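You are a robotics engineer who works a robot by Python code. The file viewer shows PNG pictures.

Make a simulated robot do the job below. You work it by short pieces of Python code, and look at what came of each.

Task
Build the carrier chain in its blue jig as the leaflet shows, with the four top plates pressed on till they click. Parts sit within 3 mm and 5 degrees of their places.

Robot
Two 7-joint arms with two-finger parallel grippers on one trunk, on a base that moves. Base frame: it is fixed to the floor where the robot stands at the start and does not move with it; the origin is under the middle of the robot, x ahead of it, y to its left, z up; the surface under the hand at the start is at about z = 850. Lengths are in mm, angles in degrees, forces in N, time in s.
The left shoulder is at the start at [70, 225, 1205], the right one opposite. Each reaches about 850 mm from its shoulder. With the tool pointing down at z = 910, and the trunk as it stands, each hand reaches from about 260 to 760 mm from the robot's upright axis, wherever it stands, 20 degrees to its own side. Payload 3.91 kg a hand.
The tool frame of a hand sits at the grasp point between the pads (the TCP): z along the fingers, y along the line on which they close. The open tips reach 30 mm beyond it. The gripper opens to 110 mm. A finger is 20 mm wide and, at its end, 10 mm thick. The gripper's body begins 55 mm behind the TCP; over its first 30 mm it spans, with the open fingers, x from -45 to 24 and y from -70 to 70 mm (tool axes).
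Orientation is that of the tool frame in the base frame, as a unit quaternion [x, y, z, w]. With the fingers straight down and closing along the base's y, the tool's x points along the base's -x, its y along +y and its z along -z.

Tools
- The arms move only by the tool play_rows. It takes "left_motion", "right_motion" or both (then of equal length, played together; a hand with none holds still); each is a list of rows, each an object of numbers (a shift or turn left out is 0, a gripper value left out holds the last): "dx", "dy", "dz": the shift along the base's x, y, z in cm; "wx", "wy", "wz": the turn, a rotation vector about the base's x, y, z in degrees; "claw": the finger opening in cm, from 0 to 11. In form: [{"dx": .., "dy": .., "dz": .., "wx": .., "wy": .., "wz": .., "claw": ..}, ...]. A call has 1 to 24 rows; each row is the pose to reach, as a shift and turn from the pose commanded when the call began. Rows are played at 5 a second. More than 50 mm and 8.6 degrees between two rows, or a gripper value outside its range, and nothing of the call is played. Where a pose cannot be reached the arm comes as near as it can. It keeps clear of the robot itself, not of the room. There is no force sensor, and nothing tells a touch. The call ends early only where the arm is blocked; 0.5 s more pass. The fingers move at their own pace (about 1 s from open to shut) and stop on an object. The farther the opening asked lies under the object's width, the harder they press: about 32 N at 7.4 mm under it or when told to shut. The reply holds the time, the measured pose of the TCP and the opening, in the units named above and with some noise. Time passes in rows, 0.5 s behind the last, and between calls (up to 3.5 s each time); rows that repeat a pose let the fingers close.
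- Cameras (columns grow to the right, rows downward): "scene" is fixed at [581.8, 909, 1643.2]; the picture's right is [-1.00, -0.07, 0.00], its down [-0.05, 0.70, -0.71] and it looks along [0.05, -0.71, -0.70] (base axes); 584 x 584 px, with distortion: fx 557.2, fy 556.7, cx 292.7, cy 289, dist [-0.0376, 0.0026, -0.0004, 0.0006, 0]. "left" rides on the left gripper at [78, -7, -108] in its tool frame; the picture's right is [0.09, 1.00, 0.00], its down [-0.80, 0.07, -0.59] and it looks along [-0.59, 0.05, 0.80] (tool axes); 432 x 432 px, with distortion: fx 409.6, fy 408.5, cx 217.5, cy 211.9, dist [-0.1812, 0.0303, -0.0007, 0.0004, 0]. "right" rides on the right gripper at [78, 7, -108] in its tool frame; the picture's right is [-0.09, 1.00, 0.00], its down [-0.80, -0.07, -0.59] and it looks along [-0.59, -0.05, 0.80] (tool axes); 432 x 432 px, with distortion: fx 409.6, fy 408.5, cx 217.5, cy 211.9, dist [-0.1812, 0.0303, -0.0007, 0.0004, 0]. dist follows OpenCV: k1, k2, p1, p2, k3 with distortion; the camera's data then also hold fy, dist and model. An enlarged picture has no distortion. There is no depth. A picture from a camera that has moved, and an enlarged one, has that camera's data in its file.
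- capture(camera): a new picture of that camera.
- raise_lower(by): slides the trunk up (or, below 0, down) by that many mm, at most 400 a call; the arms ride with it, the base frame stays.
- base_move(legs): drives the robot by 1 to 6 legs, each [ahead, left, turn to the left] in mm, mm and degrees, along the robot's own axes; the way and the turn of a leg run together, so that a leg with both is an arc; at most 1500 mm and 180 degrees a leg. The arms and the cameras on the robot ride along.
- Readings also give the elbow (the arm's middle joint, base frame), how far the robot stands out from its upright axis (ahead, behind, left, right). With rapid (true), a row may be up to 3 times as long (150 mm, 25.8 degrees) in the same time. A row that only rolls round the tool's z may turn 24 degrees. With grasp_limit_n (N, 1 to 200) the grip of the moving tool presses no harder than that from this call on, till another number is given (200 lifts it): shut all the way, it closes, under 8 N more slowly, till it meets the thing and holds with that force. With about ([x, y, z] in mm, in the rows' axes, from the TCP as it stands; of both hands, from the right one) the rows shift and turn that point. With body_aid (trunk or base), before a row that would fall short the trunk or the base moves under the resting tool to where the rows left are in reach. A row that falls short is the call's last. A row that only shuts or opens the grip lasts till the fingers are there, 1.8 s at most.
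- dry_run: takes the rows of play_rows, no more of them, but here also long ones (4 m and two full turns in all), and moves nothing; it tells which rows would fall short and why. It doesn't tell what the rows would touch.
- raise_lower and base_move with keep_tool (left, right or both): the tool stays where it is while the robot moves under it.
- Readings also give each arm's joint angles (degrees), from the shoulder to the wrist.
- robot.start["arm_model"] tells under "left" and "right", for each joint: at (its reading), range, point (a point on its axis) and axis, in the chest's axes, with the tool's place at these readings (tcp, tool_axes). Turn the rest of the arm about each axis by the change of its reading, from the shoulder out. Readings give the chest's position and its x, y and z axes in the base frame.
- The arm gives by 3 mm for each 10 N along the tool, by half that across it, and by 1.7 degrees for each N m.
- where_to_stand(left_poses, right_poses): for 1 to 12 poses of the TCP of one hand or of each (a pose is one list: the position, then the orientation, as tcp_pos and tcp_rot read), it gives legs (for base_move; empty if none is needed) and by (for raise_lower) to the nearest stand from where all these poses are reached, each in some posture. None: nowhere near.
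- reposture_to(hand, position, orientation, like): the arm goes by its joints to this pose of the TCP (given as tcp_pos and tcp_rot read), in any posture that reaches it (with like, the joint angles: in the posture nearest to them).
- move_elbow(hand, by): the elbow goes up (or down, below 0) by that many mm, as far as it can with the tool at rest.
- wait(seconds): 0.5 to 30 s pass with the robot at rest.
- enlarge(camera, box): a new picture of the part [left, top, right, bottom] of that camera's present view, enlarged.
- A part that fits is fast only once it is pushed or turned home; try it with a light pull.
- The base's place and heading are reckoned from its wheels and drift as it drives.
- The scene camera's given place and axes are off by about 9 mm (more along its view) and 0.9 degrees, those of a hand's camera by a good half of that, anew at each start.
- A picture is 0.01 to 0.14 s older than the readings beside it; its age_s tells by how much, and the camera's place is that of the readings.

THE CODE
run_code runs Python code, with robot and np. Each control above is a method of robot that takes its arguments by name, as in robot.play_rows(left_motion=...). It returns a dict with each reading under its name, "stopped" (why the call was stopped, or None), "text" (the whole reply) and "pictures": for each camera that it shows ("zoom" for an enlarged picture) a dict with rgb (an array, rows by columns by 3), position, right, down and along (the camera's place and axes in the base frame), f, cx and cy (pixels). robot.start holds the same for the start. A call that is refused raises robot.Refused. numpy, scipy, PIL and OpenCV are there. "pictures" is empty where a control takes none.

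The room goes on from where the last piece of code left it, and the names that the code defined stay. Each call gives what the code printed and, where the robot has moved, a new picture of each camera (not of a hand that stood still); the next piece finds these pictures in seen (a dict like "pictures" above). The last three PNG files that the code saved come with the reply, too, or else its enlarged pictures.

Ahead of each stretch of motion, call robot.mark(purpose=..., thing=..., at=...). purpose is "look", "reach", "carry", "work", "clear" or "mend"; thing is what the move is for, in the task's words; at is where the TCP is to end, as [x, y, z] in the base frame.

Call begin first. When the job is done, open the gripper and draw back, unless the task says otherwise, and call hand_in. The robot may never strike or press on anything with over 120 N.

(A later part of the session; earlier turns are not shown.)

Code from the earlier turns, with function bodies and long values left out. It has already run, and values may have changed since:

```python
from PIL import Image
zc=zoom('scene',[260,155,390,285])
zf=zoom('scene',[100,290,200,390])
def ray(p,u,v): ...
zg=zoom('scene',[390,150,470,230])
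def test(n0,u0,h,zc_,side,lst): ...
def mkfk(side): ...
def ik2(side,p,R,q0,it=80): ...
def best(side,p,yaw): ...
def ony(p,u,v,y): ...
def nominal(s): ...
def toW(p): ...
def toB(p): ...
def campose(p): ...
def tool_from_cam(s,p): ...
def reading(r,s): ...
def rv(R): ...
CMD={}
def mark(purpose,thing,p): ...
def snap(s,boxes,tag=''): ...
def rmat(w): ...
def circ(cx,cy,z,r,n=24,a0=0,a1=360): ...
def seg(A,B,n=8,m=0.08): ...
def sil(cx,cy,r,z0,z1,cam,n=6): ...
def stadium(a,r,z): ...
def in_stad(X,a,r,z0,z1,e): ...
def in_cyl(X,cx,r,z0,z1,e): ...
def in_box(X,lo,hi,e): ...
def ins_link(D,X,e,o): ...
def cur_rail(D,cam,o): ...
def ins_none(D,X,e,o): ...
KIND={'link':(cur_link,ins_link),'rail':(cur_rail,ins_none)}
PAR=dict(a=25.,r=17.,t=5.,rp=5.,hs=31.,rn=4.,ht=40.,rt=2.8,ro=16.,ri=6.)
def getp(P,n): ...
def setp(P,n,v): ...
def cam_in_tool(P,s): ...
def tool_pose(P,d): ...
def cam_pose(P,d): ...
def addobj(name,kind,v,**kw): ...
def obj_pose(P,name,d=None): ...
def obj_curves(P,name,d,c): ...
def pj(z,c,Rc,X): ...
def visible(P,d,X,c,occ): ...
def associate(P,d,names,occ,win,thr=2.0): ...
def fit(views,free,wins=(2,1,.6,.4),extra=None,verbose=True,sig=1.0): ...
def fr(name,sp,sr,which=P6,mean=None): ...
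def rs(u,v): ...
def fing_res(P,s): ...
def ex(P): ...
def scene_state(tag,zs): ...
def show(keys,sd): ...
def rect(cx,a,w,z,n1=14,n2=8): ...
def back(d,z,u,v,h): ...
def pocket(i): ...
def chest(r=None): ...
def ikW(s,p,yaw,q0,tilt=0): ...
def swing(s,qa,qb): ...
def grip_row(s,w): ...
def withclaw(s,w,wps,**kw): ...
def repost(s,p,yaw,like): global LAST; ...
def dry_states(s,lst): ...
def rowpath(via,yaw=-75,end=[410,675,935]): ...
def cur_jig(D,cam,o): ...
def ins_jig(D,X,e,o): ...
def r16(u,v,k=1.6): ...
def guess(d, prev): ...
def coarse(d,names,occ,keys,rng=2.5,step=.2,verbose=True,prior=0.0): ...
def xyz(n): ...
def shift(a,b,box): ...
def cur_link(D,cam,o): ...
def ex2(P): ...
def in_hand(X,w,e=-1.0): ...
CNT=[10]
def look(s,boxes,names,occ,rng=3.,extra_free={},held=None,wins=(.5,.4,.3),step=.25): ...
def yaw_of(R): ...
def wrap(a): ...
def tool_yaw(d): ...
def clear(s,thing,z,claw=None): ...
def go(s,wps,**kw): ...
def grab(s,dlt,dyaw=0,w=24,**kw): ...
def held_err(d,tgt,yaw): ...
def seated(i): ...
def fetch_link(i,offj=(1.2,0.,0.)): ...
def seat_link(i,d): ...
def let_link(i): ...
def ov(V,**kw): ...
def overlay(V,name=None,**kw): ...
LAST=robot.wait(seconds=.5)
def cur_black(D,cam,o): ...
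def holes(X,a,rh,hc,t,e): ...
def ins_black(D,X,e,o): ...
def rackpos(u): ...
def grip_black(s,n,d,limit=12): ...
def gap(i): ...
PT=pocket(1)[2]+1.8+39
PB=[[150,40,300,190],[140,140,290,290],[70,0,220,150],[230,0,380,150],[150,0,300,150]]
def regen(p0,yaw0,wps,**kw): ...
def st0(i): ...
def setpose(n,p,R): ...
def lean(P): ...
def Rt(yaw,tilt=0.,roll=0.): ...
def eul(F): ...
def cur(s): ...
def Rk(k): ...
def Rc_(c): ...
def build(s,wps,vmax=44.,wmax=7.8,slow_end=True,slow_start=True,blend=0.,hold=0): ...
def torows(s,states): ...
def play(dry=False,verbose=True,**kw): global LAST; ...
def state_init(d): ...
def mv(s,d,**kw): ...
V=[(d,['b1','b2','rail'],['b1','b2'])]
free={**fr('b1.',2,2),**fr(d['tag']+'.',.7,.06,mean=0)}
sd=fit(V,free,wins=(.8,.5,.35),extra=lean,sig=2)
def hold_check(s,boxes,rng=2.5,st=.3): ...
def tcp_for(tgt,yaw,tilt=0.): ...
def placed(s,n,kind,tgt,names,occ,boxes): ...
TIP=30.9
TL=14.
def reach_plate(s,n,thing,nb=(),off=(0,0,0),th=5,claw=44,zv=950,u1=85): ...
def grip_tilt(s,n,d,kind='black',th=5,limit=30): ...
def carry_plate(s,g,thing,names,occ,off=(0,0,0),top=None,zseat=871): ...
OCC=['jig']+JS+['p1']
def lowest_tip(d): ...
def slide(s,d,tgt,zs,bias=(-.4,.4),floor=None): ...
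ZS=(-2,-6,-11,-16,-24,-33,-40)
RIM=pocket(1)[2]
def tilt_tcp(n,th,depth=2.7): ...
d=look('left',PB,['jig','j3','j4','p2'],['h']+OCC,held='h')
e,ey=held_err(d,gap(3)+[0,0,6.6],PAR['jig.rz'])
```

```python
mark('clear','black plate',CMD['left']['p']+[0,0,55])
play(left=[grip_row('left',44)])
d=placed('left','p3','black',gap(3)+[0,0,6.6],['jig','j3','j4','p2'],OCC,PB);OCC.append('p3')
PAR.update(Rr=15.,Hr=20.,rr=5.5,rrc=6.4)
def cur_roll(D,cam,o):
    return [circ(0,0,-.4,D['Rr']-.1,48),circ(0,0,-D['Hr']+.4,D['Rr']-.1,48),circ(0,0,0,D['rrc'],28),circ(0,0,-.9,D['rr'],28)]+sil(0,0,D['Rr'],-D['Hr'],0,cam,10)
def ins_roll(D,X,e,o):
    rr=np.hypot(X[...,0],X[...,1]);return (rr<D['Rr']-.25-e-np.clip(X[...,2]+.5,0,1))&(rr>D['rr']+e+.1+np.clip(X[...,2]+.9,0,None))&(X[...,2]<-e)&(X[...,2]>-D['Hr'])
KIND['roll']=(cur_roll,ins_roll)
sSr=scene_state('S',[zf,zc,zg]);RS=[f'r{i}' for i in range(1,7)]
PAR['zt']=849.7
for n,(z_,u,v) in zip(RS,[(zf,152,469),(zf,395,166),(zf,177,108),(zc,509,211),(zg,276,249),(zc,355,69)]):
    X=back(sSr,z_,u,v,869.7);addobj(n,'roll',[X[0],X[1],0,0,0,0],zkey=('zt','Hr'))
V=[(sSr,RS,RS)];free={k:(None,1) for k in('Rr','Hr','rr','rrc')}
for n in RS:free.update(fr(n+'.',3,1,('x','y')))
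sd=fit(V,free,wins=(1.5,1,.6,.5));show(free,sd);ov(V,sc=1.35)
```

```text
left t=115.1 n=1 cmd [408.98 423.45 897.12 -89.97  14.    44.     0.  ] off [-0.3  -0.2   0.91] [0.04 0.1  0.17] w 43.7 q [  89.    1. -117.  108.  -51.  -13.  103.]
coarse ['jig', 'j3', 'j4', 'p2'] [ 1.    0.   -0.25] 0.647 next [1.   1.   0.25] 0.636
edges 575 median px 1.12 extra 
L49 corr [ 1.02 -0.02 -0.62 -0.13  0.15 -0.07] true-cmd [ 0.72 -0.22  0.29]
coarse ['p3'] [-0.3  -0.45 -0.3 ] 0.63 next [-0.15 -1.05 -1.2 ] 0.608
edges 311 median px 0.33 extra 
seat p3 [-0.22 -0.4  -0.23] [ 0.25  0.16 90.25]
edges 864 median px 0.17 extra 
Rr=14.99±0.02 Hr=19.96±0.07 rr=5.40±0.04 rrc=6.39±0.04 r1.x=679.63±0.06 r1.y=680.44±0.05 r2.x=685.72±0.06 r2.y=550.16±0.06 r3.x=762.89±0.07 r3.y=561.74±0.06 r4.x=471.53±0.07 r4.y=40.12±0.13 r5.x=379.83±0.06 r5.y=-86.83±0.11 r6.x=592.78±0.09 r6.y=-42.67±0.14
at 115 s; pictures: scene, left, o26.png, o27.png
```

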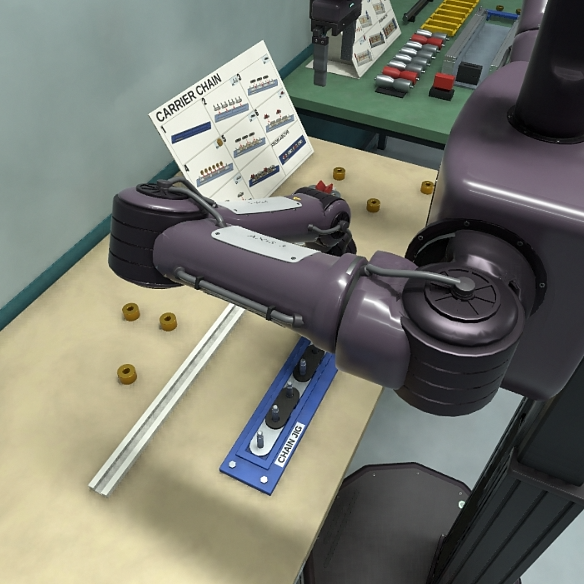

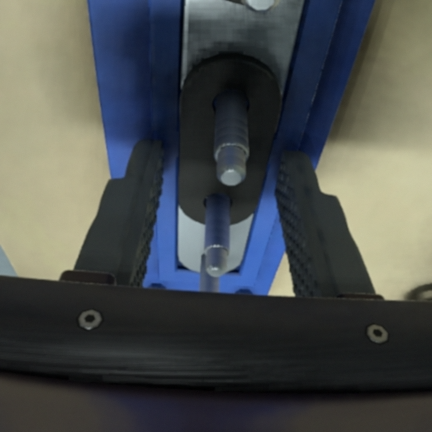

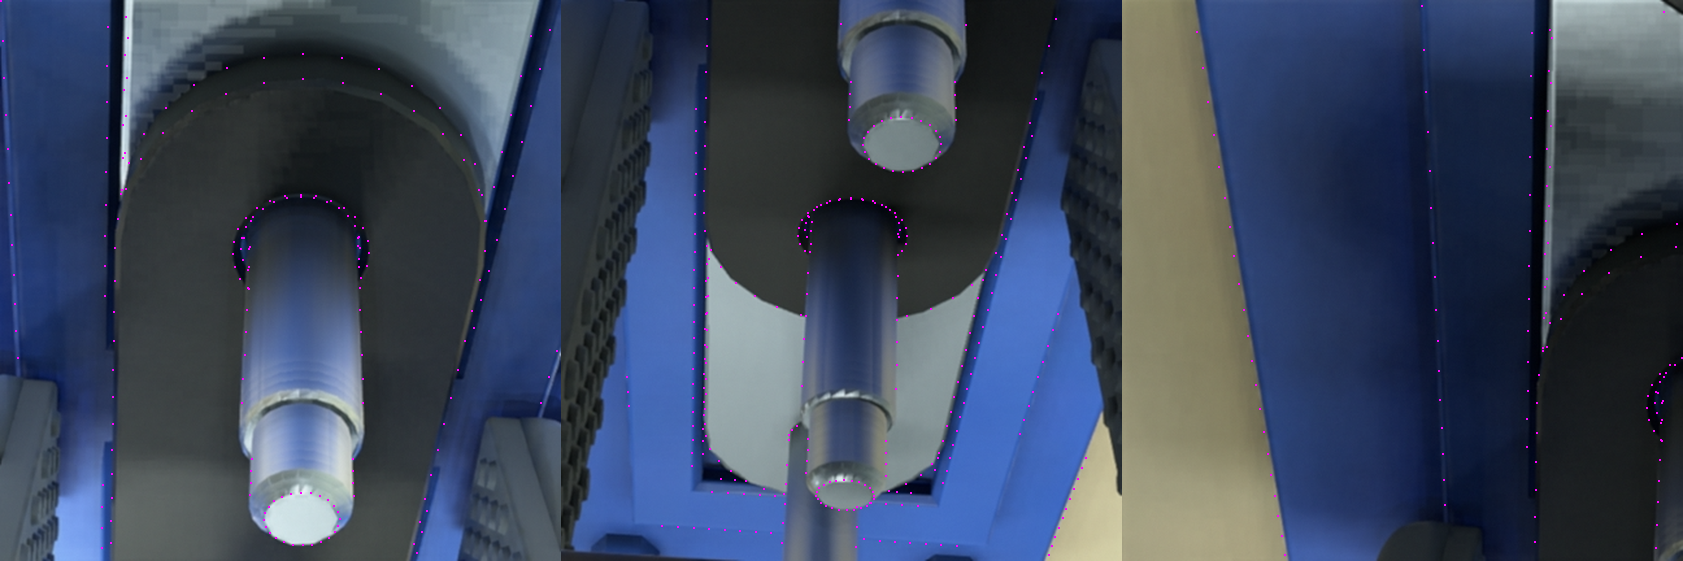

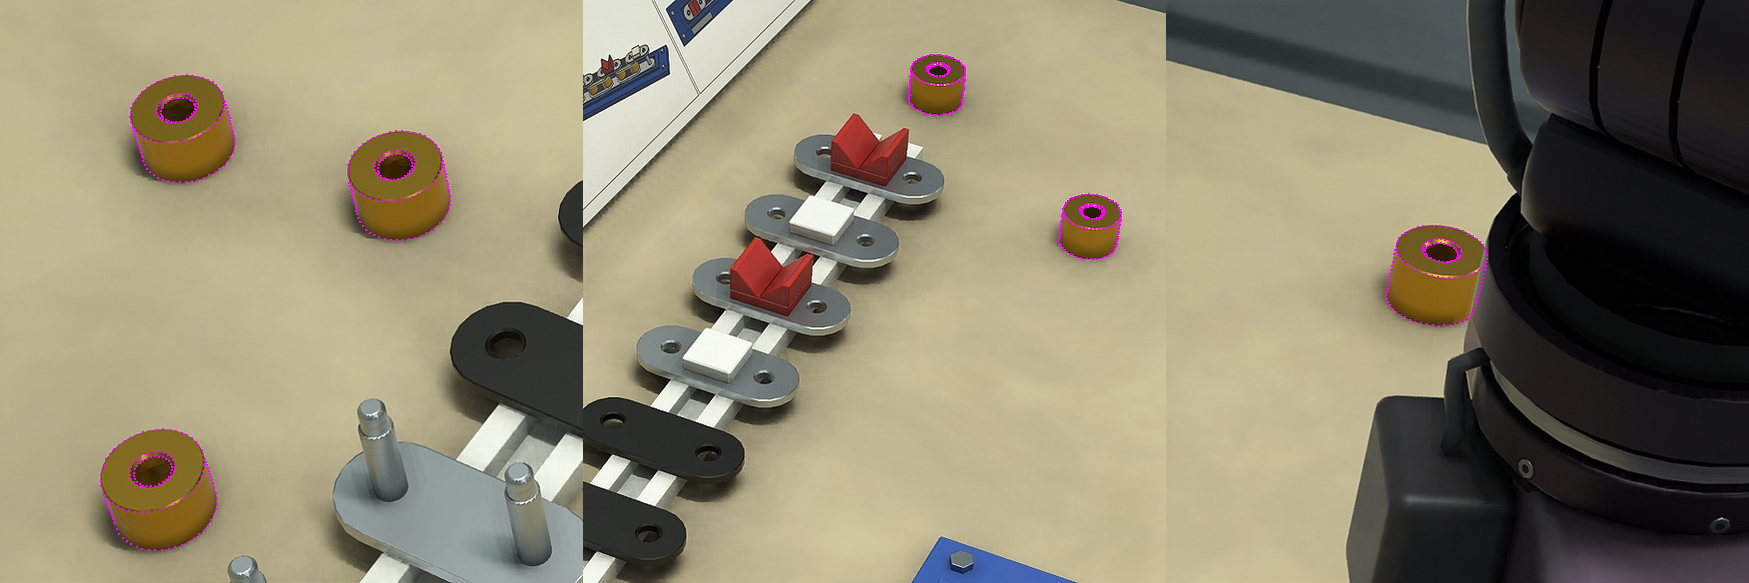

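```python
def pin(i): # i=1..8 from the label end
    p,R=obj_pose(PAR,'jig');return p+R@[(4.5-i)*50,0,0]+[0,.2,0]
def head(yaw): return np.array([np.cos(np.radians(yaw)),np.sin(np.radians(yaw)),0])
RB=[[150,110,290,250],[120,60,320,260]]
def roll_tcp(n,yaw): return obj_pose(PAR,n)[0]-6*head(yaw)+[0,0,16.4]
def reach_roller(s,n,yaw,off=(0,0,0),zv=950,pre=None):
    T=roll_tcp(n,yaw);c=CMD[s]['p'];a=T+off;v=a[:2]-c[:2]
    mark('reach','roller',T)
    wp=pre if pre is not None else [dict(p=[c[0]+.3*v[0],c[1]+.3*v[1],max(zv,c[2])],yaw=CMD[s]['yaw']*.7+yaw*.3,blend=30)]
    go(s,wp+[dict(p=[a[0],a[1],928],yaw=yaw,tilt=TL,claw=46,blend=18),dict(p=a+[0,0,5])])
    CNT[0]+=1;tag=s[0].upper()+str(CNT[0]);d=snap(s,RB,tag);state_init(d)
    coarse(d,[n],[n],xyz(n),[6,6,2],step=.4,prior=.0003)
    d['V']=[(d,[n],[n])];fit(d['V'],fr(n+'.',2,1,('x','y','z')),wins=(.6,.4,.3),sig=2);ov(d['V'],sc=1.1)
    e=roll_tcp(n,yaw)-tool_pose(PAR,d)[0];print('roller',obj_pose(PAR,n)[0],'step',e)
    assert np.abs(e[:2]).max()<7 and -9<e[2]<-1
    b=mv(s,e);c_=b.copy();c_[5]=18
    r=play(**{s:[b,b,c_]},grasp_limit_n=30)
    F=Rt(0,TL)@Rt(0).T;hp=F.T@np.array([6,0,-16.4]);addobj('h','roll',[*hp,0,TL,0],held=True);print('expected',hp)
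    d=hold_check(s,RB);ov(d['V'],sc=1.1);return d
clear('left','black plate',945)
d=reach_roller('left','r1',-55)
```

```text
left t=116.0 n=2 cmd [408.98 423.45 945.   -89.97  14.    44.     0.  ] off [ 1.3  -0.24  0.63] [0.04 0.07 0.21] w 43.7 q [  94.    3. -111.  113.  -56.   -9.  107.]
left t=118.8 n=11 cmd [676.19 685.35 891.06 -55.    14.    46.     0.  ] off [0.61 0.52 0.43] [0.14 0.03 0.01] w 45.8 q [  92.   34. -122.   84.  -46.    6.   86.]
coarse ['r1'] [-1.2 -0.4  0.8] 0.662 next [-0.4 -1.2 -0.4] 0.654
edges 287 median px 0.25 extra 
roller [678.59 679.91 870.26] step [-1.65 -1.05 -4.83]
left t=120.0 n=3 cmd [674.54 684.3  886.24 -55.    14.    18.     0.  ] off [0.89 0.85 0.17] [-0.04  0.05  0.03] w 29.5 q [  91.   34. -122.   84.  -45.    5.   86.]
expected [  1.85   0.   -17.36]
coarse ['h'] [-0.1 -0.1  0.3] 0.677 next [-0.7 -0.1  1.3] 0.663
edges 225 median px 0.26 extra 
held [  1.81  -0.04 -17.12   0.07  13.99  -0.  ]
at 120 s; pictures: scene, left, o28.png, o29.png
```

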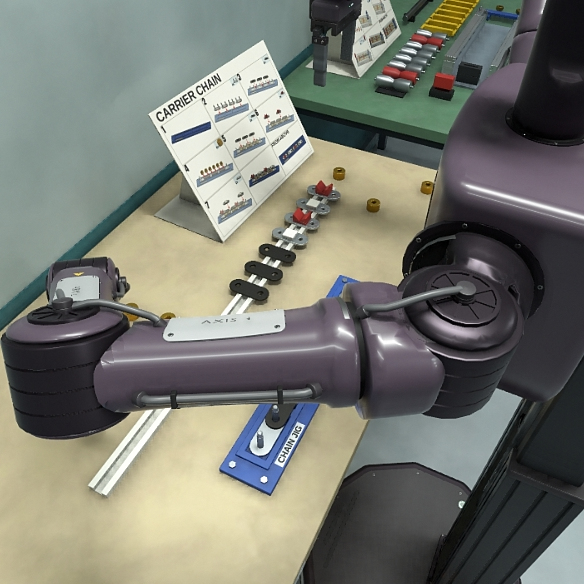

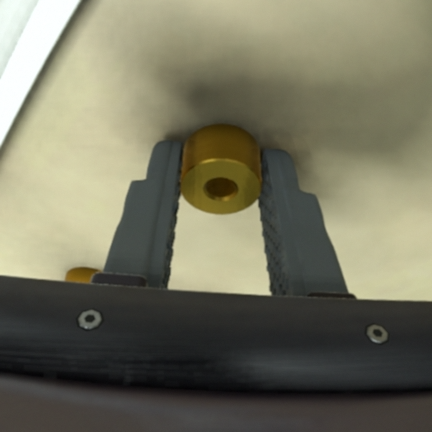

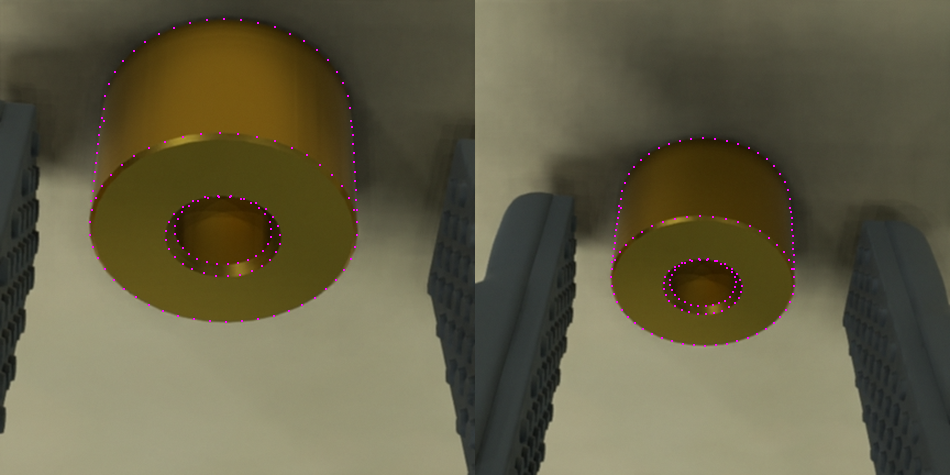

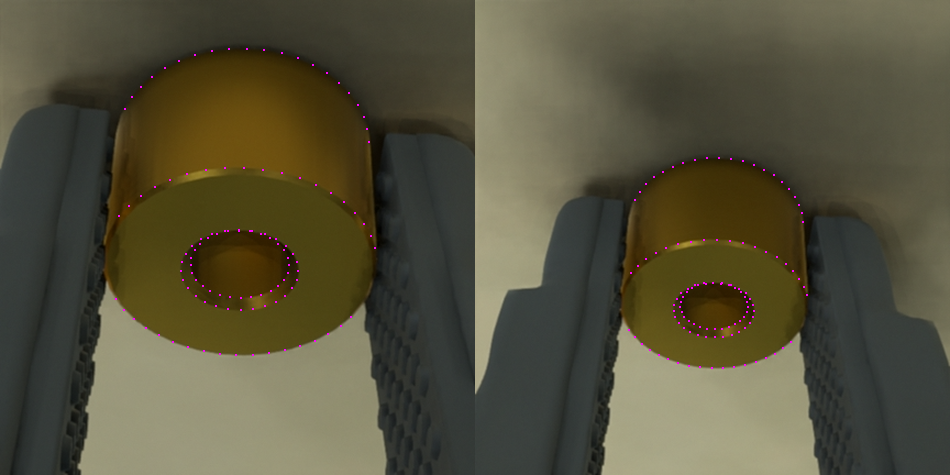

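```python
RPB=[[150,100,290,240],[140,0,300,160],[0,0,200,200],[232,0,432,200],[150,170,290,310]]
def near_names(p,r=130):
    return [n for n in OCC if n=='jig' or np.linalg.norm(obj_pose(PAR,n)[0][:2]-p[:2])<r]
def carry_roller(s,i,yaw,off=(0,0,0),via=None):
    g=pin(i);T=tcp_for([g[0],g[1],PT+24],yaw,TL)+off;mark('carry','roller',T-[0,0,38]);c=CMD[s]['p'];v=T-c
    wp=[dict(p=[c[0]+.03*v[0],c[1]+.03*v[1],915],blend=12)]+(via or [dict(p=[c[0]+.45*v[0],c[1]+.45*v[1],T[2]+8],yaw=CMD[s]['yaw']*.55+yaw*.45,blend=40)])
    go(s,wp+[dict(p=T-v/np.linalg.norm(v)*[5,5,0]+[0,0,8],yaw=yaw,blend=5),dict(p=T,yaw=yaw)],vmax=38)
    if LAST[s+'_gripper_width']<27: raise RuntimeError('lost it')
    nm=near_names(g);d=look(s,RPB,nm,['h']+nm,held='h')
    e=held_err(d,g,0)[0];print(e,'axis',obj_pose(PAR,'h',d)[1][:,2]*57.3);ov(d['V'],sc=1.3,cols=3);return d
d=carry_roller('left',2,-55)
```

```text
left t=123.0 n=10 cmd [406.26 652.09 944.88 -55.    14.    18.     0.  ] off [ 0.6  -1.64  2.  ] [ 0.01  0.07 -0.01] w 29.4 q [  97.   52. -124.  142.  -54.  -25.  114.]
coarse ['h'] [-0. -0. -0.] 0.744 next [ 0.6 -0.  -0.9] 0.716
coarse ['jig', 'j1', 'j2', 'p1', 'p2'] [ 0. -1.  0.] 0.628 next [ 0.25 -1.25 -1.  ] 0.619
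edges 860 median px 0.44 extra 
L52 corr [ 0.08 -1.06 -0.17 -0.01 -0.07  0.09] true-cmd [ 0.68 -2.7   1.83] held [  1.78  -0.05 -17.13   0.05  14.01  -0.  ]
[ -0.66   2.68 -66.62] axis [-0.03 -0.04 57.3 ]
at 123 s; pictures: scene, left, o30.png
```

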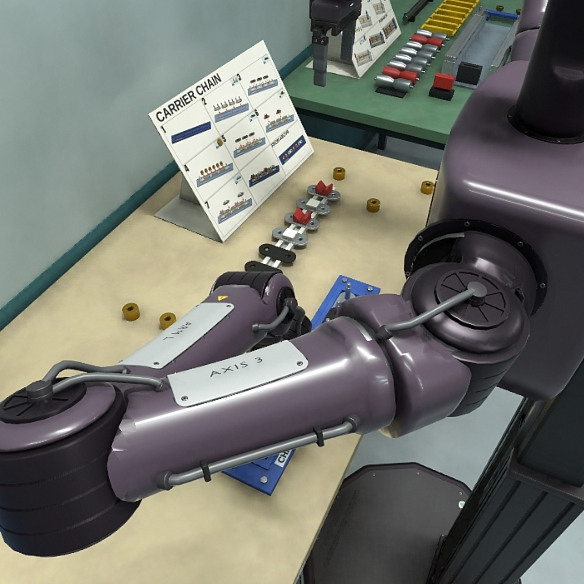

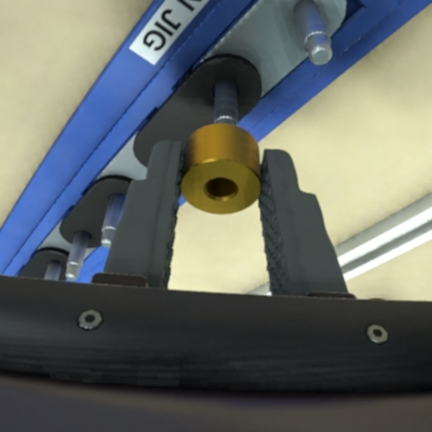

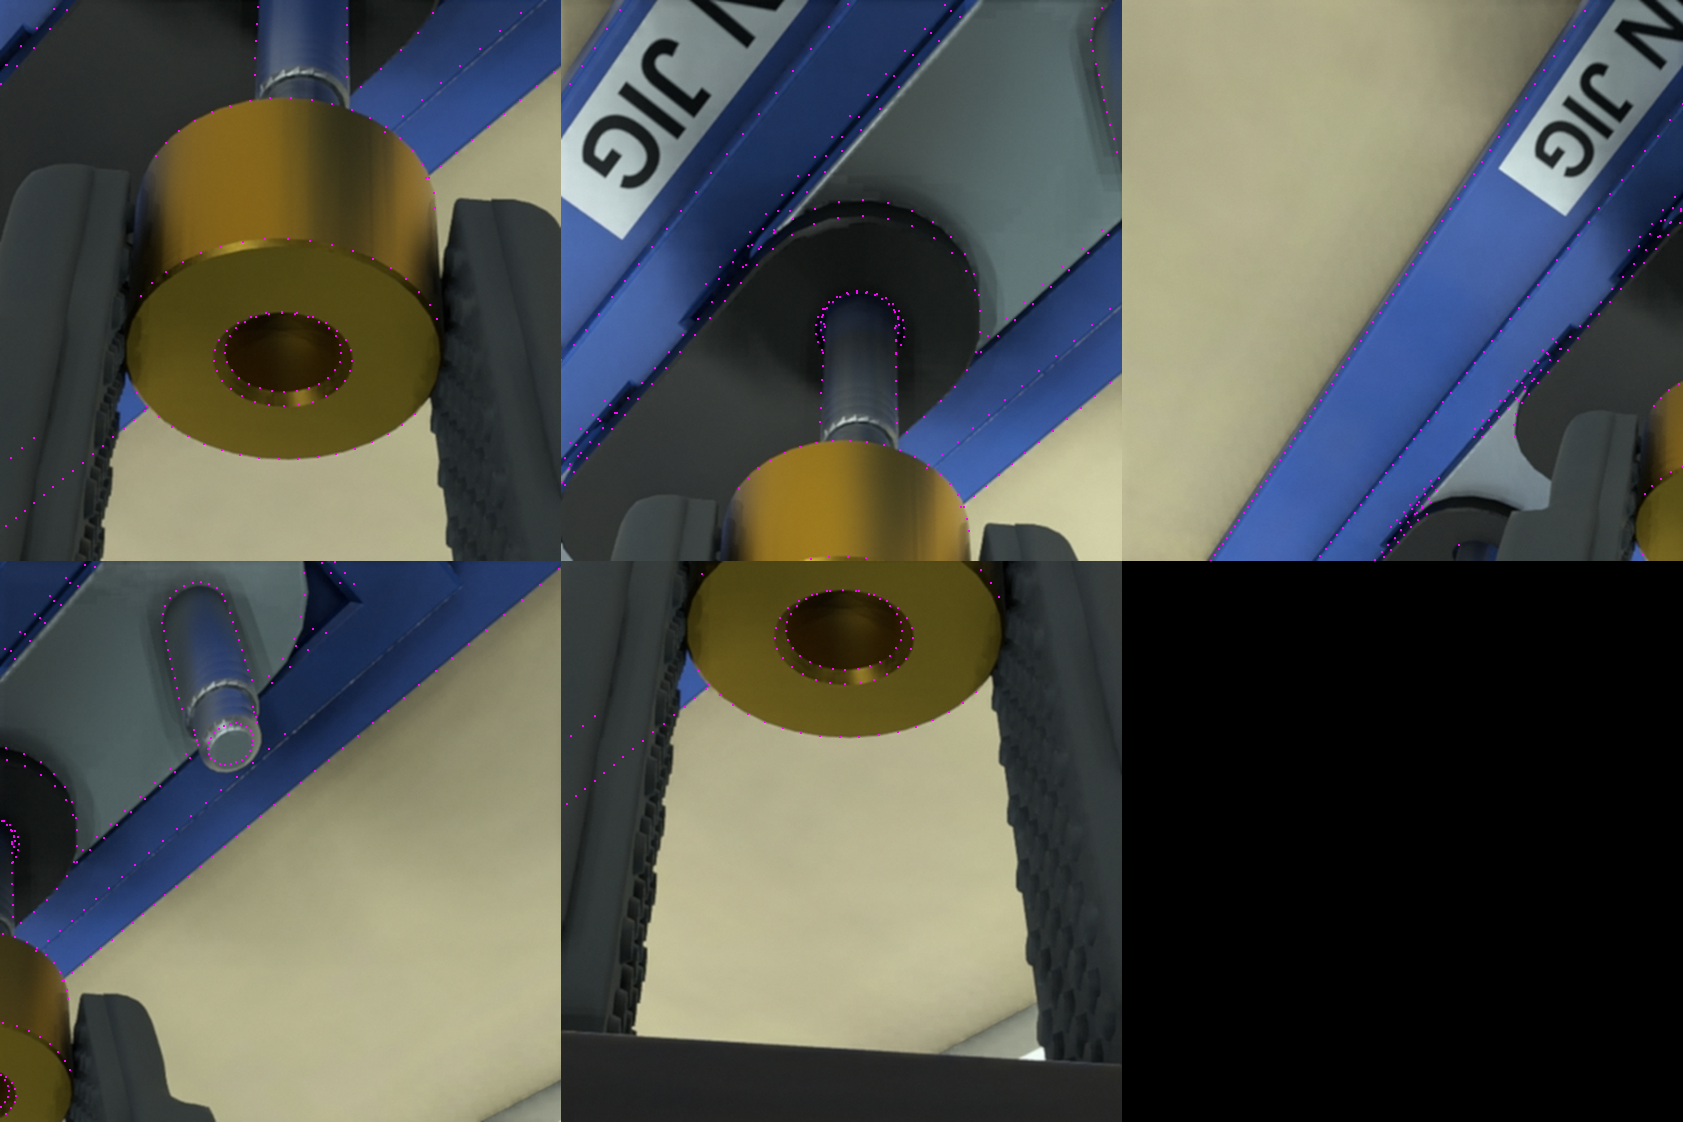

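```python
def put_roller(s,d,i,mid=None):
    g=pin(i)+[0,0,26.6];nm=near_names(g)
    e=held_err(d,g,0)[0];assert np.abs(e[:2]).max()<4
    if mid or (mid is None and np.abs(e[:2]).max()>1.8):
        top=obj_pose(PAR,'h',d)[0][2];dz=(PT-5+20)-top
        play(**{s:[mv(s,[e[0],e[1],z]) for z in(-1.5,dz*.55,dz)]})
        d=look(s,RPB,nm,['h']+nm,held='h');e=held_err(d,g,0)[0];print('mid',e)
        assert np.abs(e[:2]).max()<2;zs=(-3,-8,-16,-24)
    else: zs=(-2,-6,-11,-16,-24,-32)
    dz=e[2]+.3
    play(**{s:[mv(s,[e[0],e[1],z]) for z in [z for z in zs if z>dz+2]+[dz]]})
    d=look(s,RPB,nm,['h']+nm,held='h');e=held_err(d,g,0)[0];print('down',e)
    if e[2]<-3: ov(d['V'],sc=1.3,cols=3);raise RuntimeError('not down')
    mark('clear','roller',CMD[s]['p']+[0,0,45])
    play(**{s:[grip_row(s,40)]})
    n=f'q{i}';addobj(n,'roll',[*g,0,0,0]);d=look(s,RPB,nm,nm+[n])
    coarse(d,[n],nm+[n],xyz(n),[1.5,1.5,3],step=.15,prior=.002)
    d['V']=[(d,nm+[n],nm+[n])];fit([(d,[n],nm+[n])],fr(n+'.',1,1,('x','y','z')),wins=(.4,.3,.3),sig=2)
    print('seat',n,obj_pose(PAR,n)[0]-g);ov(d['V'],sc=1.3,cols=3,sel=[0,1,2]);setp(PAR,n+'.',[*g,0,0,0]);OCC.append(n);return d
d=put_roller('left',d,2)
```

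```text
left t=124.0 n=3 cmd [405.6  654.77 934.06 -55.    14.    18.     0.  ] off [ 0.5  -0.51 -0.05] [-0.01  0.05 -0.03] w 29.4 q [  93.   54. -123.  140.  -54.  -27.  111.]
coarse ['h'] [-0. -0. -0.] 0.75 next [-0.6 -0.   0.9] 0.719
coarse ['jig', 'j1', 'j2', 'p1', 'p2'] [ 0.25 -1.    0.  ] 0.605 next [ 0.75 -1.5  -1.  ] 0.599
edges 850 median px 0.41 extra 
L53 corr [ 0.24 -0.91  0.22 -0.01 -0.05  0.14] true-cmd [ 0.74 -1.42  0.17] held [  1.7   -0.05 -17.     0.05  14.06   0.  ]
mid [ -0.01  -1.37 -27.65]
left t=125.4 n=5 cmd [405.6  653.41 906.71 -55.    14.    18.     0.  ] off [ 0.96 -0.38 -0.35] [-0.04  0.08 -0.02] w 29.4 q [  88.   53. -125.  136.  -49.  -30.  106.]
coarse ['h'] [-0. -0. -0.] 0.755 next [ 0.45 -0.   -0.9 ] 0.73
coarse ['jig', 'j1', 'j2', 'p1', 'p2'] [-0.25 -0.25  0.5 ] 0.564 next [-0.5  -0.25  1.5 ] 0.556
edges 699 median px 0.44 extra 
L54 corr [-0.27 -0.37  0.17 -0.01 -0.06  0.07] true-cmd [ 0.69 -0.75 -0.18] held [  1.63  -0.05 -16.9    0.06  14.09   0.  ]
down [ 0.12 -0.73 -0.02]
left t=126.4 n=1 cmd [405.6  653.41 906.71 -55.    14.    40.     0.  ] off [ 0.46 -0.27 -0.85] [-0.02 -0.01  0.09] w 40.4 q [  88.   53. -125.  136.  -49.  -31.  106.]
coarse ['jig', 'j1', 'j2', 'p1', 'p2'] [-0.25 -0.25  0.25] 0.582 next [-0.75 -0.25  1.25] 0.573
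edges 549 median px 0.53 extra 
L55 corr [-0.41 -0.3   0.1   0.   -0.03  0.03] true-cmd [ 0.05 -0.58 -0.75]
coarse ['q2'] [-0.    0.45 -0.6 ] 0.706 next [-0.45  1.05  0.15] 0.692
edges 276 median px 0.33 extra 
seat q2 [-0.28  0.79 -0.13]
at 126 s; pictures: scene, left, o31.png
```

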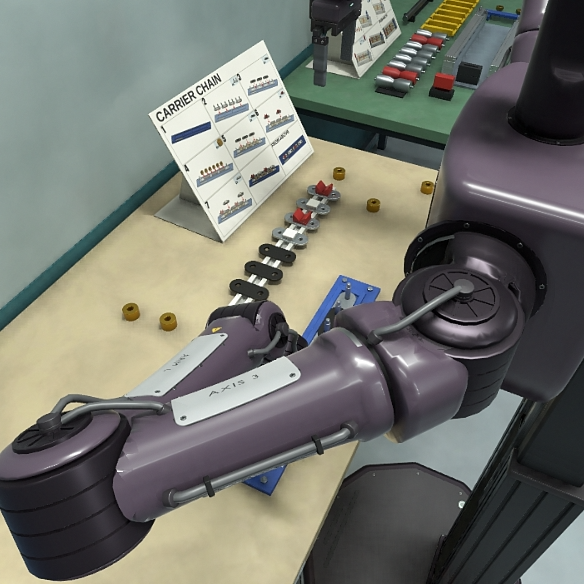

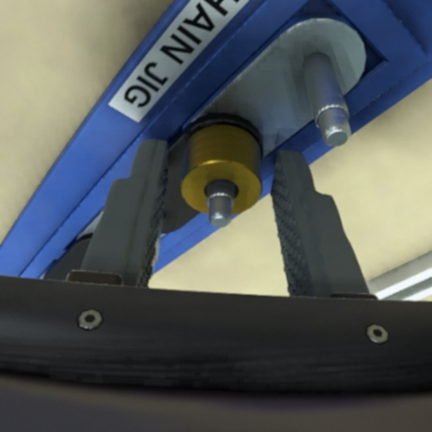

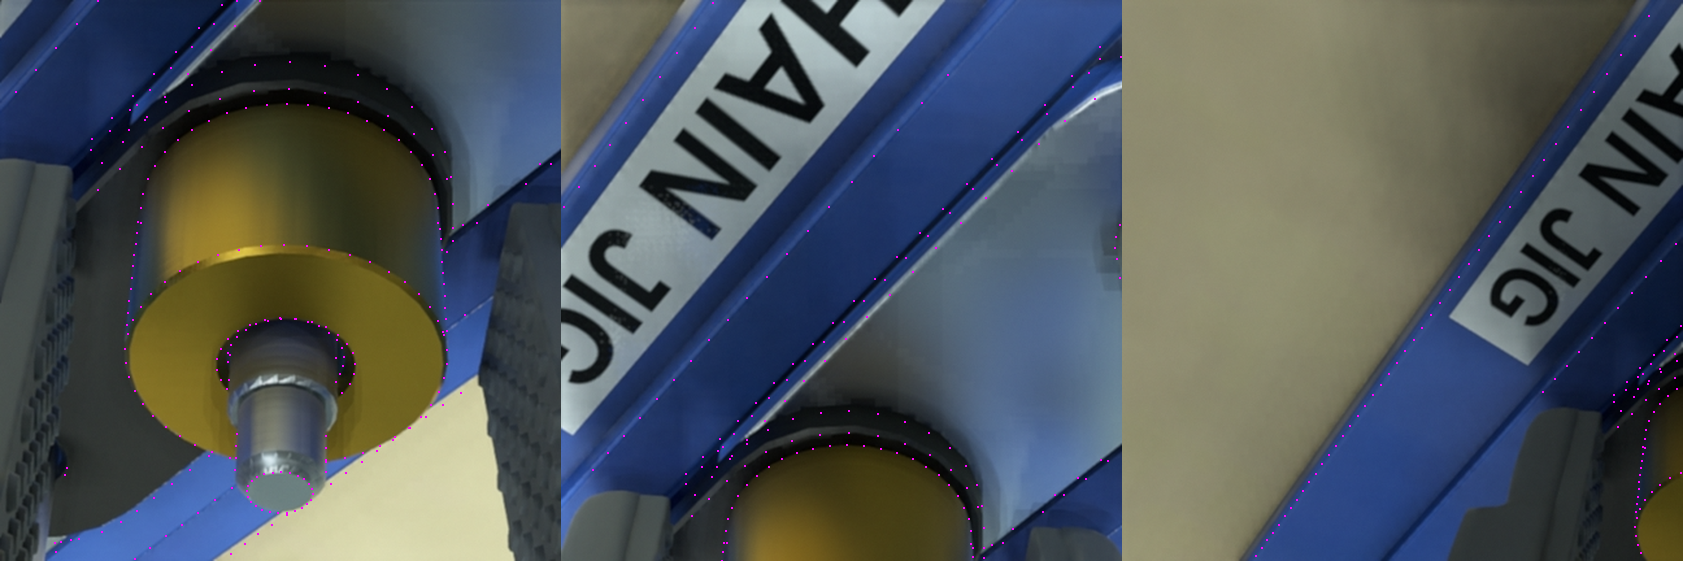

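```python
clear('left','roller',948)
d=reach_roller('left','r2',-55,off=(-1.3,-1,0))
d=carry_roller('left',3,-55,off=(-.6,1.4,-1))
```

```text
left t=127.0 n=1 cmd [405.6  653.41 948.   -55.    14.    40.     0.  ] off [ 0.07 -0.99 -0.78] [-0.03 -0.    0.08] w 40.4 q [  94.   54. -120.  142.  -57.  -26.  113.]
left t=130.3 n=9 cmd [680.98 554.08 891.06 -55.    14.    46.     0.  ] off [ 0.84 -0.45  0.44] [-0.06 -0.02 -0.2 ] w 45.5 q [  86.   16. -114.   74.  -50.    2.   95.]
coarse ['r2'] [-0.4 -1.2 -0. ] 0.674 next [-0.8 -0.4  0.8] 0.673
edges 293 median px 0.29 extra 
roller [684.91 549.62 870.43] step [-0.35  0.9  -4.68]
left t=131.4 n=3 cmd [680.63 554.98 886.39 -55.    14.    18.     0.  ] off [ 0.83 -0.43  0.93] [-0.04  0.16 -0.18] w 29.3 q [  86.   16. -114.   74.  -50.    2.   94.]
expected [  1.85   0.   -17.36]
coarse ['h'] [-0.7 -0.1 -0.5] 0.693 next [-0.1  0.1 -1.5] 0.676
edges 223 median px 0.27 extra 
held [  1.16  -0.04 -17.94   0.04  13.93  -0.  ]
left t=134.5 n=10 cmd [406.05 603.14 944.83 -55.    14.    18.     0.  ] off [ 0.74 -0.61 -0.37] [-0.04  0.08 -0.18] w 18.5 q [  92.   39. -117.  138.  -59.  -26.  126.]
Traceback (most recent call last):
  File "code82", line 4, in <module>
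    d=carry_roller('left',3,-55,off=(-.6,1.4,-1))
  File "code80", line 9, in carry_roller
    if LAST[s+'_gripper_width']<27: raise RuntimeError('lost it')
                                    ^^^^^^^^^^^^^^^^^^^^^^^^^^^^^
RuntimeError: lost it
at 135 s; pictures: scene, left, o32.png, o33.png
```

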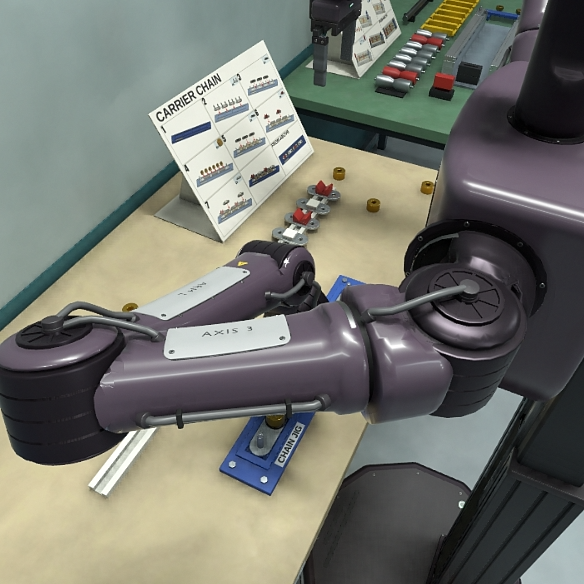

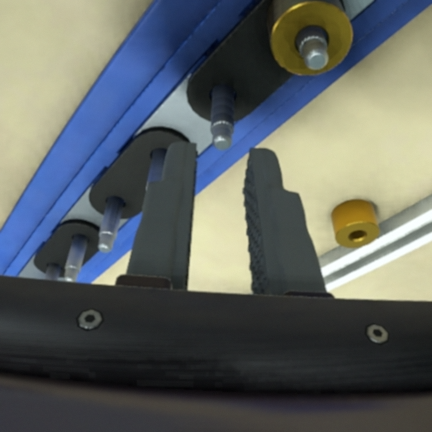

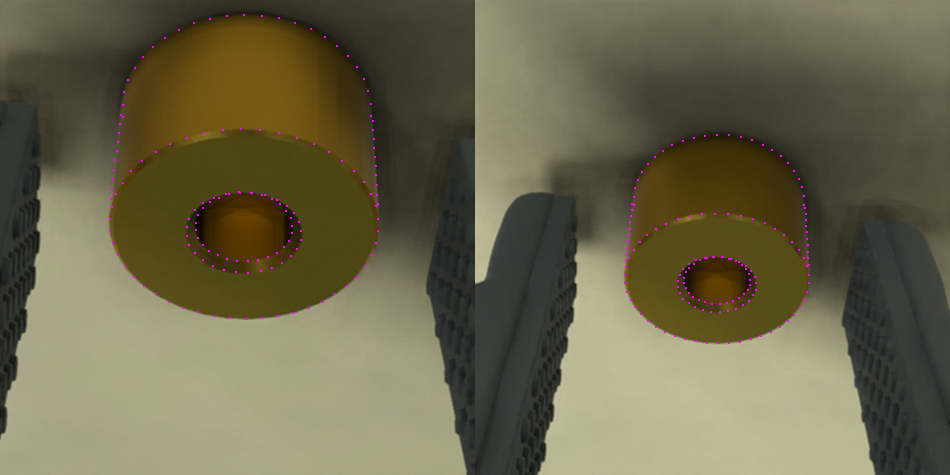

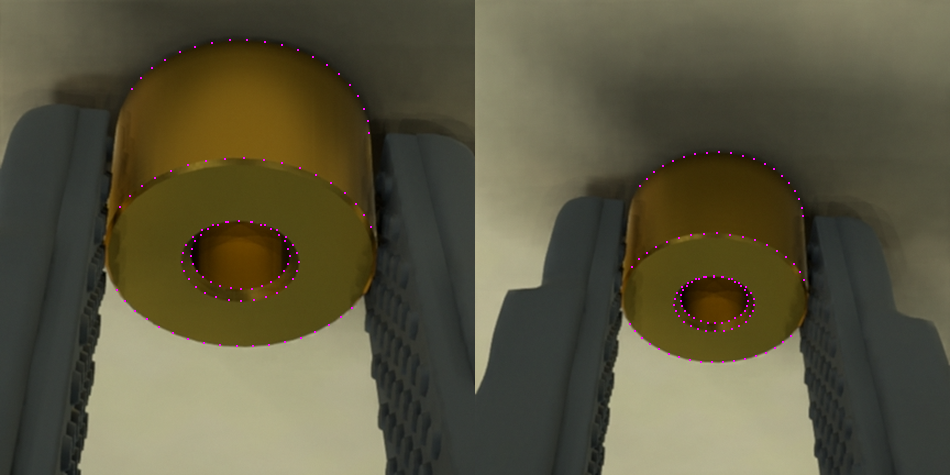

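```python
addobj('h','roll',[0,0,500,0,0,0],held=True)
nm=near_names(pin(3))
d=look('left',RPB+[[315,180,405,270]],nm,nm)
z=d['z'][-1];Image.fromarray(z['rgb']).save('r.png')
def backfull(d,u,v,h):
    o,dr=ray(d['full'],u,v);R=np.stack([d['full']['right'],d['full']['down'],d['full']['along']],1);c,Rc=cam_pose(PAR,d);r_=Rc@(R.T@dr);return c+r_*(h-c[2])/r_[2]
X=backfull(d,357,235,869.7);print(X)
addobj('r2','roll',[X[0],X[1],0,0,0,0],zkey=('zt','Hr'))
dd=dict(d);dd['z']=[z];V=[(dd,['r2'],['r2'])]
fit(V,fr('r2.',3,1,('x','y')),wins=(1.5,1,.6,.4));print(obj_pose(PAR,'r2')[0],rackpos(PAR['r2.y'])-17);ov(V,sc=1.3)
```

```text
coarse ['jig', 'j1', 'j2', 'j3', 'p1', 'p2', 'q2'] [ 0.75 -1.75 -0.25] 0.642 next [ 0.25 -1.25  0.75] 0.636
edges 938 median px 0.64 extra 
L58 corr [ 0.72 -1.74 -0.69 -0.03 -0.17  0.09] true-cmd [ 1.46 -2.35 -1.06]
[547.29 573.37 869.7 ]
edges 144 median px 0.41 extra 
[548.18 573.08 869.66] 573.2095415275501
at 135 s; pictures: r.png, o34.png
```

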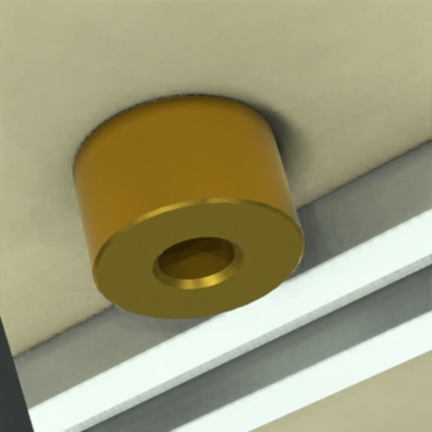

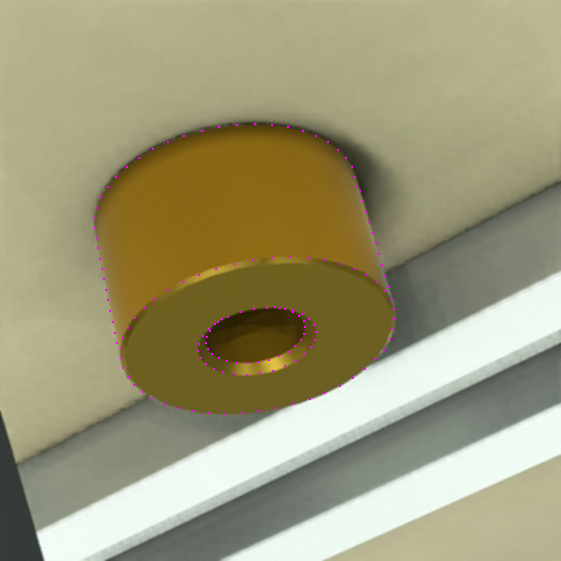

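```python
_mark=mark
def mark(purpose,thing,p): _mark('mend' if MEND[0] and purpose=='reach' else purpose,thing,p)
MEND=[True]
c=CMD['left']['p']
d=reach_roller('left','r2',-15,off=(-1.5,0,0),pre=[dict(p=[c[0]+60,c[1]-12,946],yaw=-37,claw=40,blend=30)])
MEND[0]=False
d=carry_roller('left',3,-55,off=(-1,1.8,0))
```

```text
left t=136.5 n=8 cmd [540.88 574.63 891.06 -15.    14.    46.     0.  ] off [-0.05 -1.26  0.02] [ 0.31 -0.   -0.24] w 45.9 q [  85.   24. -113.  107.  -61.  -24.  154.]
coarse ['r2'] [-0.8  1.2  0.8] 0.615 next [ 0.   1.2 -0. ] 0.606
edges 285 median px 0.26 extra 
roller [547.15 574.32 870.54] step [ 0.52  2.51 -4.15]
left t=137.8 n=3 cmd [541.41 577.14 886.91 -15.    14.    18.     0.  ] off [ 0.12 -1.32 -0.66] [ 0.34  0.02 -0.17] w 29.1 q [  85.   25. -114.  107.  -60.  -25.  154.]
expected [  1.85   0.   -17.36]
coarse ['h'] [ 0.3 -0.1  0.3] 0.637 next [-0.3 -0.1  1.3] 0.624
edges 217 median px 0.27 extra 
held [  2.21  -0.02 -17.19  -0.02  13.77  -0.  ]
left t=139.8 n=8 cmd [405.16 604.21 944.85 -55.    14.    18.     0.  ] off [-0.16  0.39  0.19] [-0.03  0.05  0.11] w 29.1 q [  92.   40. -117.  138.  -59.  -27.  126.]
coarse ['h'] [-0. -0. -0.] 0.745 next [ 0.6 -0.  -0.9] 0.727
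coarse ['jig', 'j1', 'j2', 'j3', 'p1', 'p2', 'q2'] [ 0.25 -1.5   0.5 ] 0.654 next [-0.25 -1.25  1.5 ] 0.649
edges 1033 median px 0.53 extra 
L61 corr [ 0.27 -1.65  0.32 -0.05 -0.12  0.09] true-cmd [ 0.11 -1.26  0.51] held [  2.28  -0.01 -17.33  -0.07  13.78   0.  ]
[  0.78  -0.45 -65.2 ] axis [-0.15  0.3  57.3 ]
at 140 s; pictures: scene, left, o35.png, o36.png, o37.png
```

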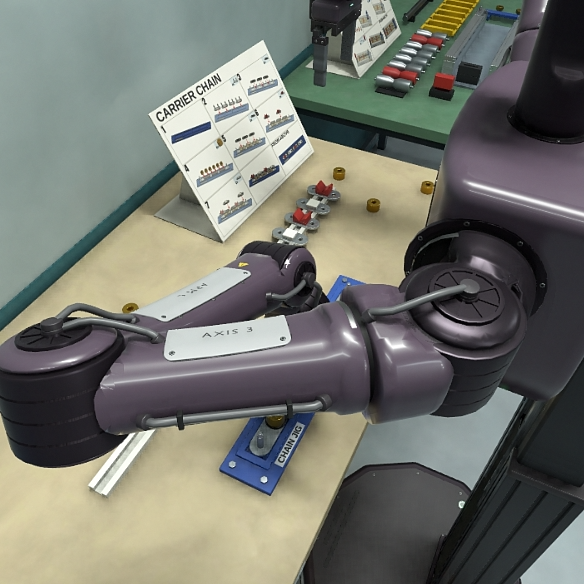

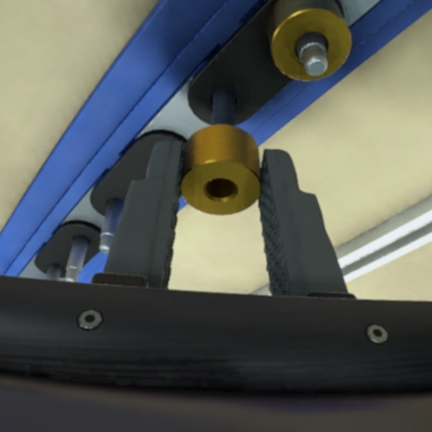

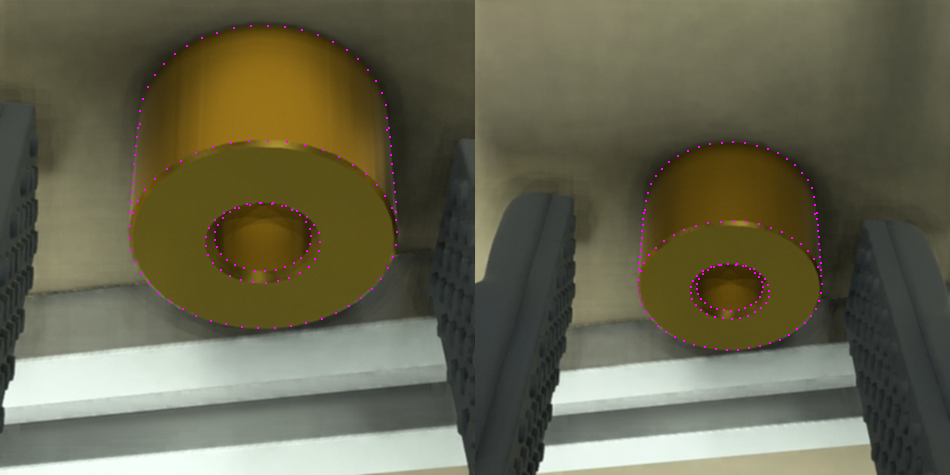

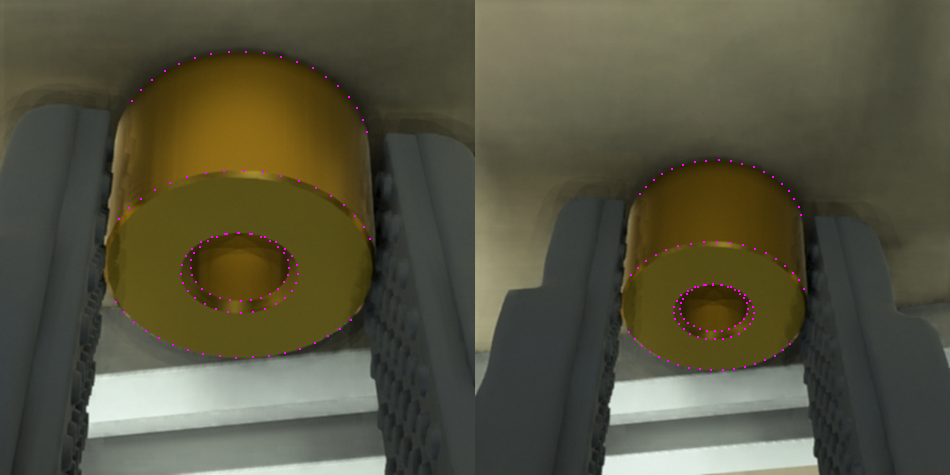

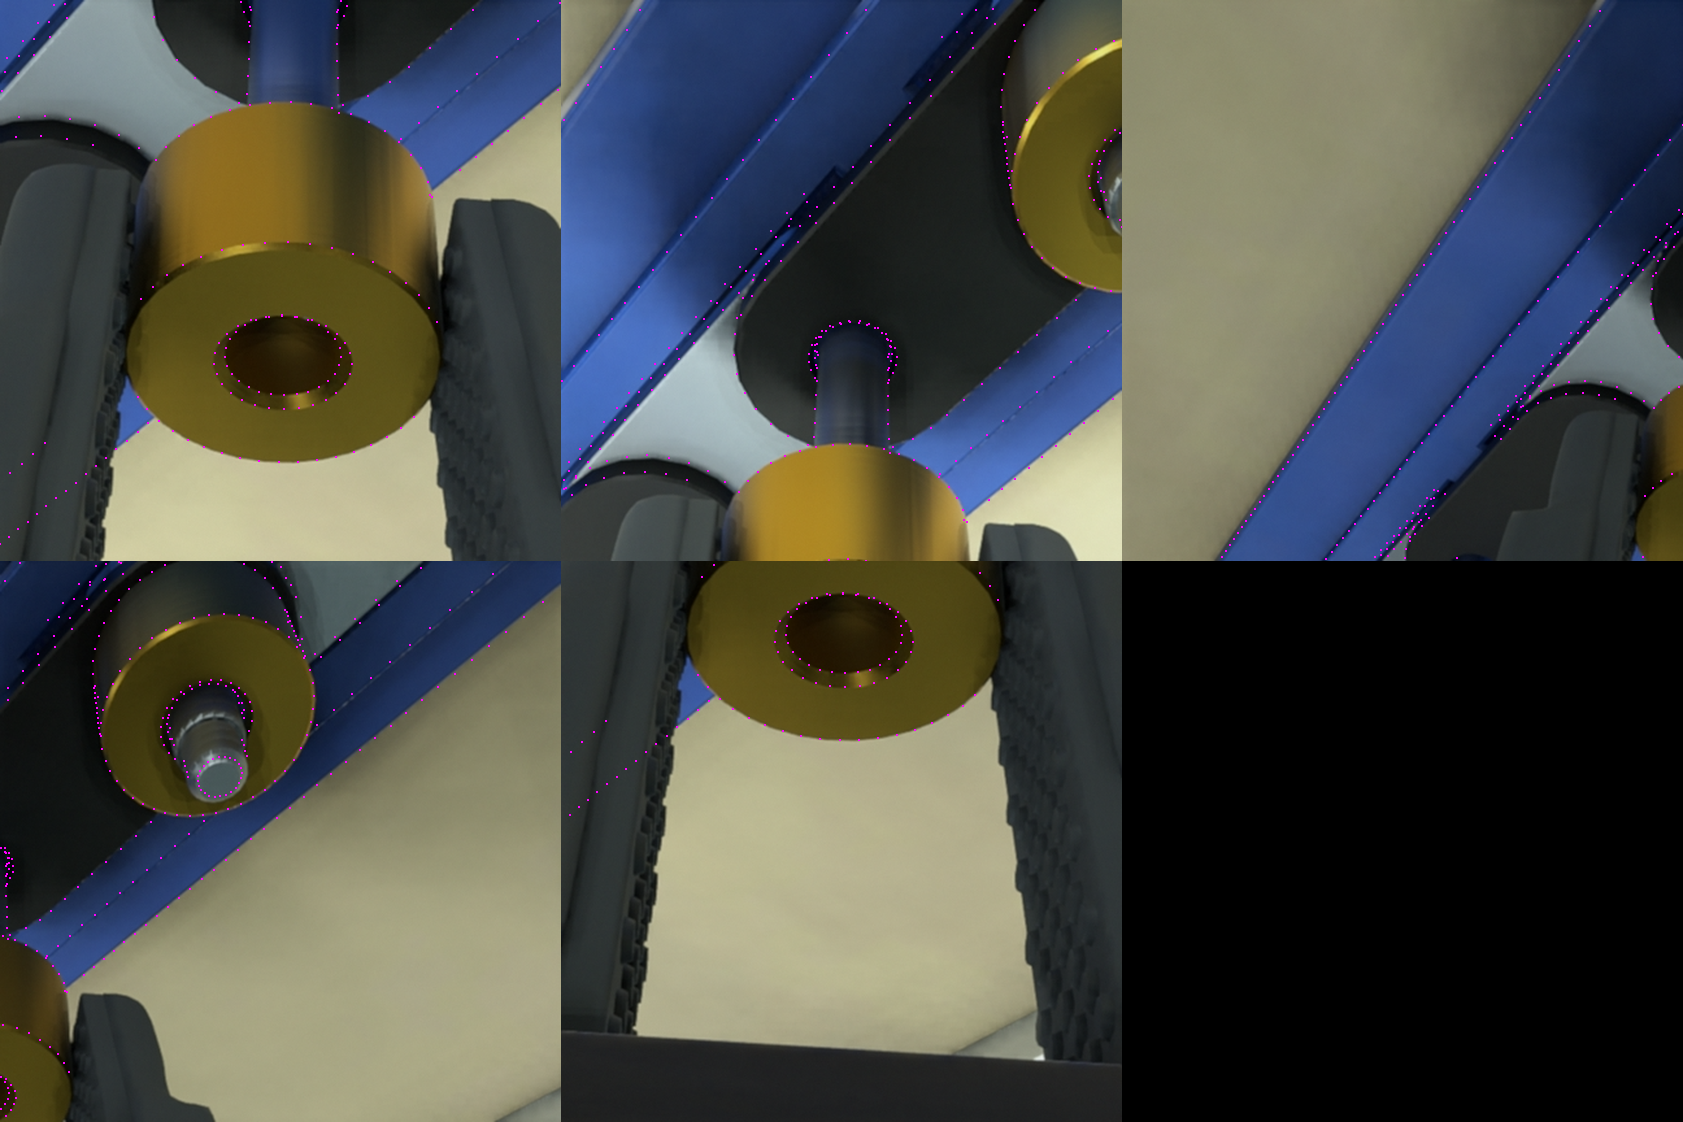

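```python
def pin(i):
    p,R=obj_pose(PAR,'jig');return p+R@[(4.5-i)*50,0,0]+[0,.4,0]
d=put_roller('left',d,3)
for yw in(-55,-40,-25):
    T=roll_tcp('r3',yw);print(yw,play(dry=True,left=build('left',[dict(p=CMD['left']['p']+[0,0,42]),dict(p=T+[0,0,42],yaw=yw),dict(p=T)]))[:200])
```

```text
left t=141.7 n=7 cmd [405.94 603.96 906.54 -55.    14.    18.     0.  ] off [ 0.95 -0.64  0.52] [-0.09  0.02  0.14] w 29.1 q [  86.   39. -120.  133.  -54.  -32.  119.]
coarse ['h'] [-0. -0. -0.] 0.73 next [ 0.45 -0.   -0.9 ] 0.711
coarse ['jig', 'j1', 'j2', 'j3', 'p1', 'p2', 'q2'] [-0.25 -1.   -1.  ] 0.62 next [-0.75 -0.75  0.  ] 0.609
edges 696 median px 0.67 extra 
L62 corr [-0.04 -1.18 -1.33 -0.03 -0.01  0.11] true-cmd [ 0.91 -1.82 -0.81] held [  2.12  -0.02 -17.15  -0.11  13.83  -0.  ]
down [-0.65  0.42  0.89]
left t=142.5 n=1 cmd [405.94 603.96 906.54 -55.    14.    40.     0.  ] off [0.35 0.53 1.37] [0.12 0.16 0.17] w 40.0 q [  86.   39. -120.  133.  -54.  -31.  119.]
coarse ['jig', 'j1', 'j2', 'j3', 'p1', 'p2', 'q2'] [ 0.5  -1.75 -1.  ] 0.6 next [ 1. -2. -2.] 0.592
edges 653 median px 0.81 extra 
L63 corr [ 0.46 -1.67 -0.81 -0.06 -0.14  0.09] true-cmd [ 0.81 -1.14  0.56]
coarse ['q3'] [0.3  0.15 0.45] 0.734 next [ 0.75 -0.45 -0.3 ] 0.727
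edges 285 median px 0.35 extra 
seat q3 [0.38 0.05 0.35]
-55 every row is in reach
-40 every row is in reach
-25 every row is in reach
at 143 s; pictures: scene, left, o38.png
```

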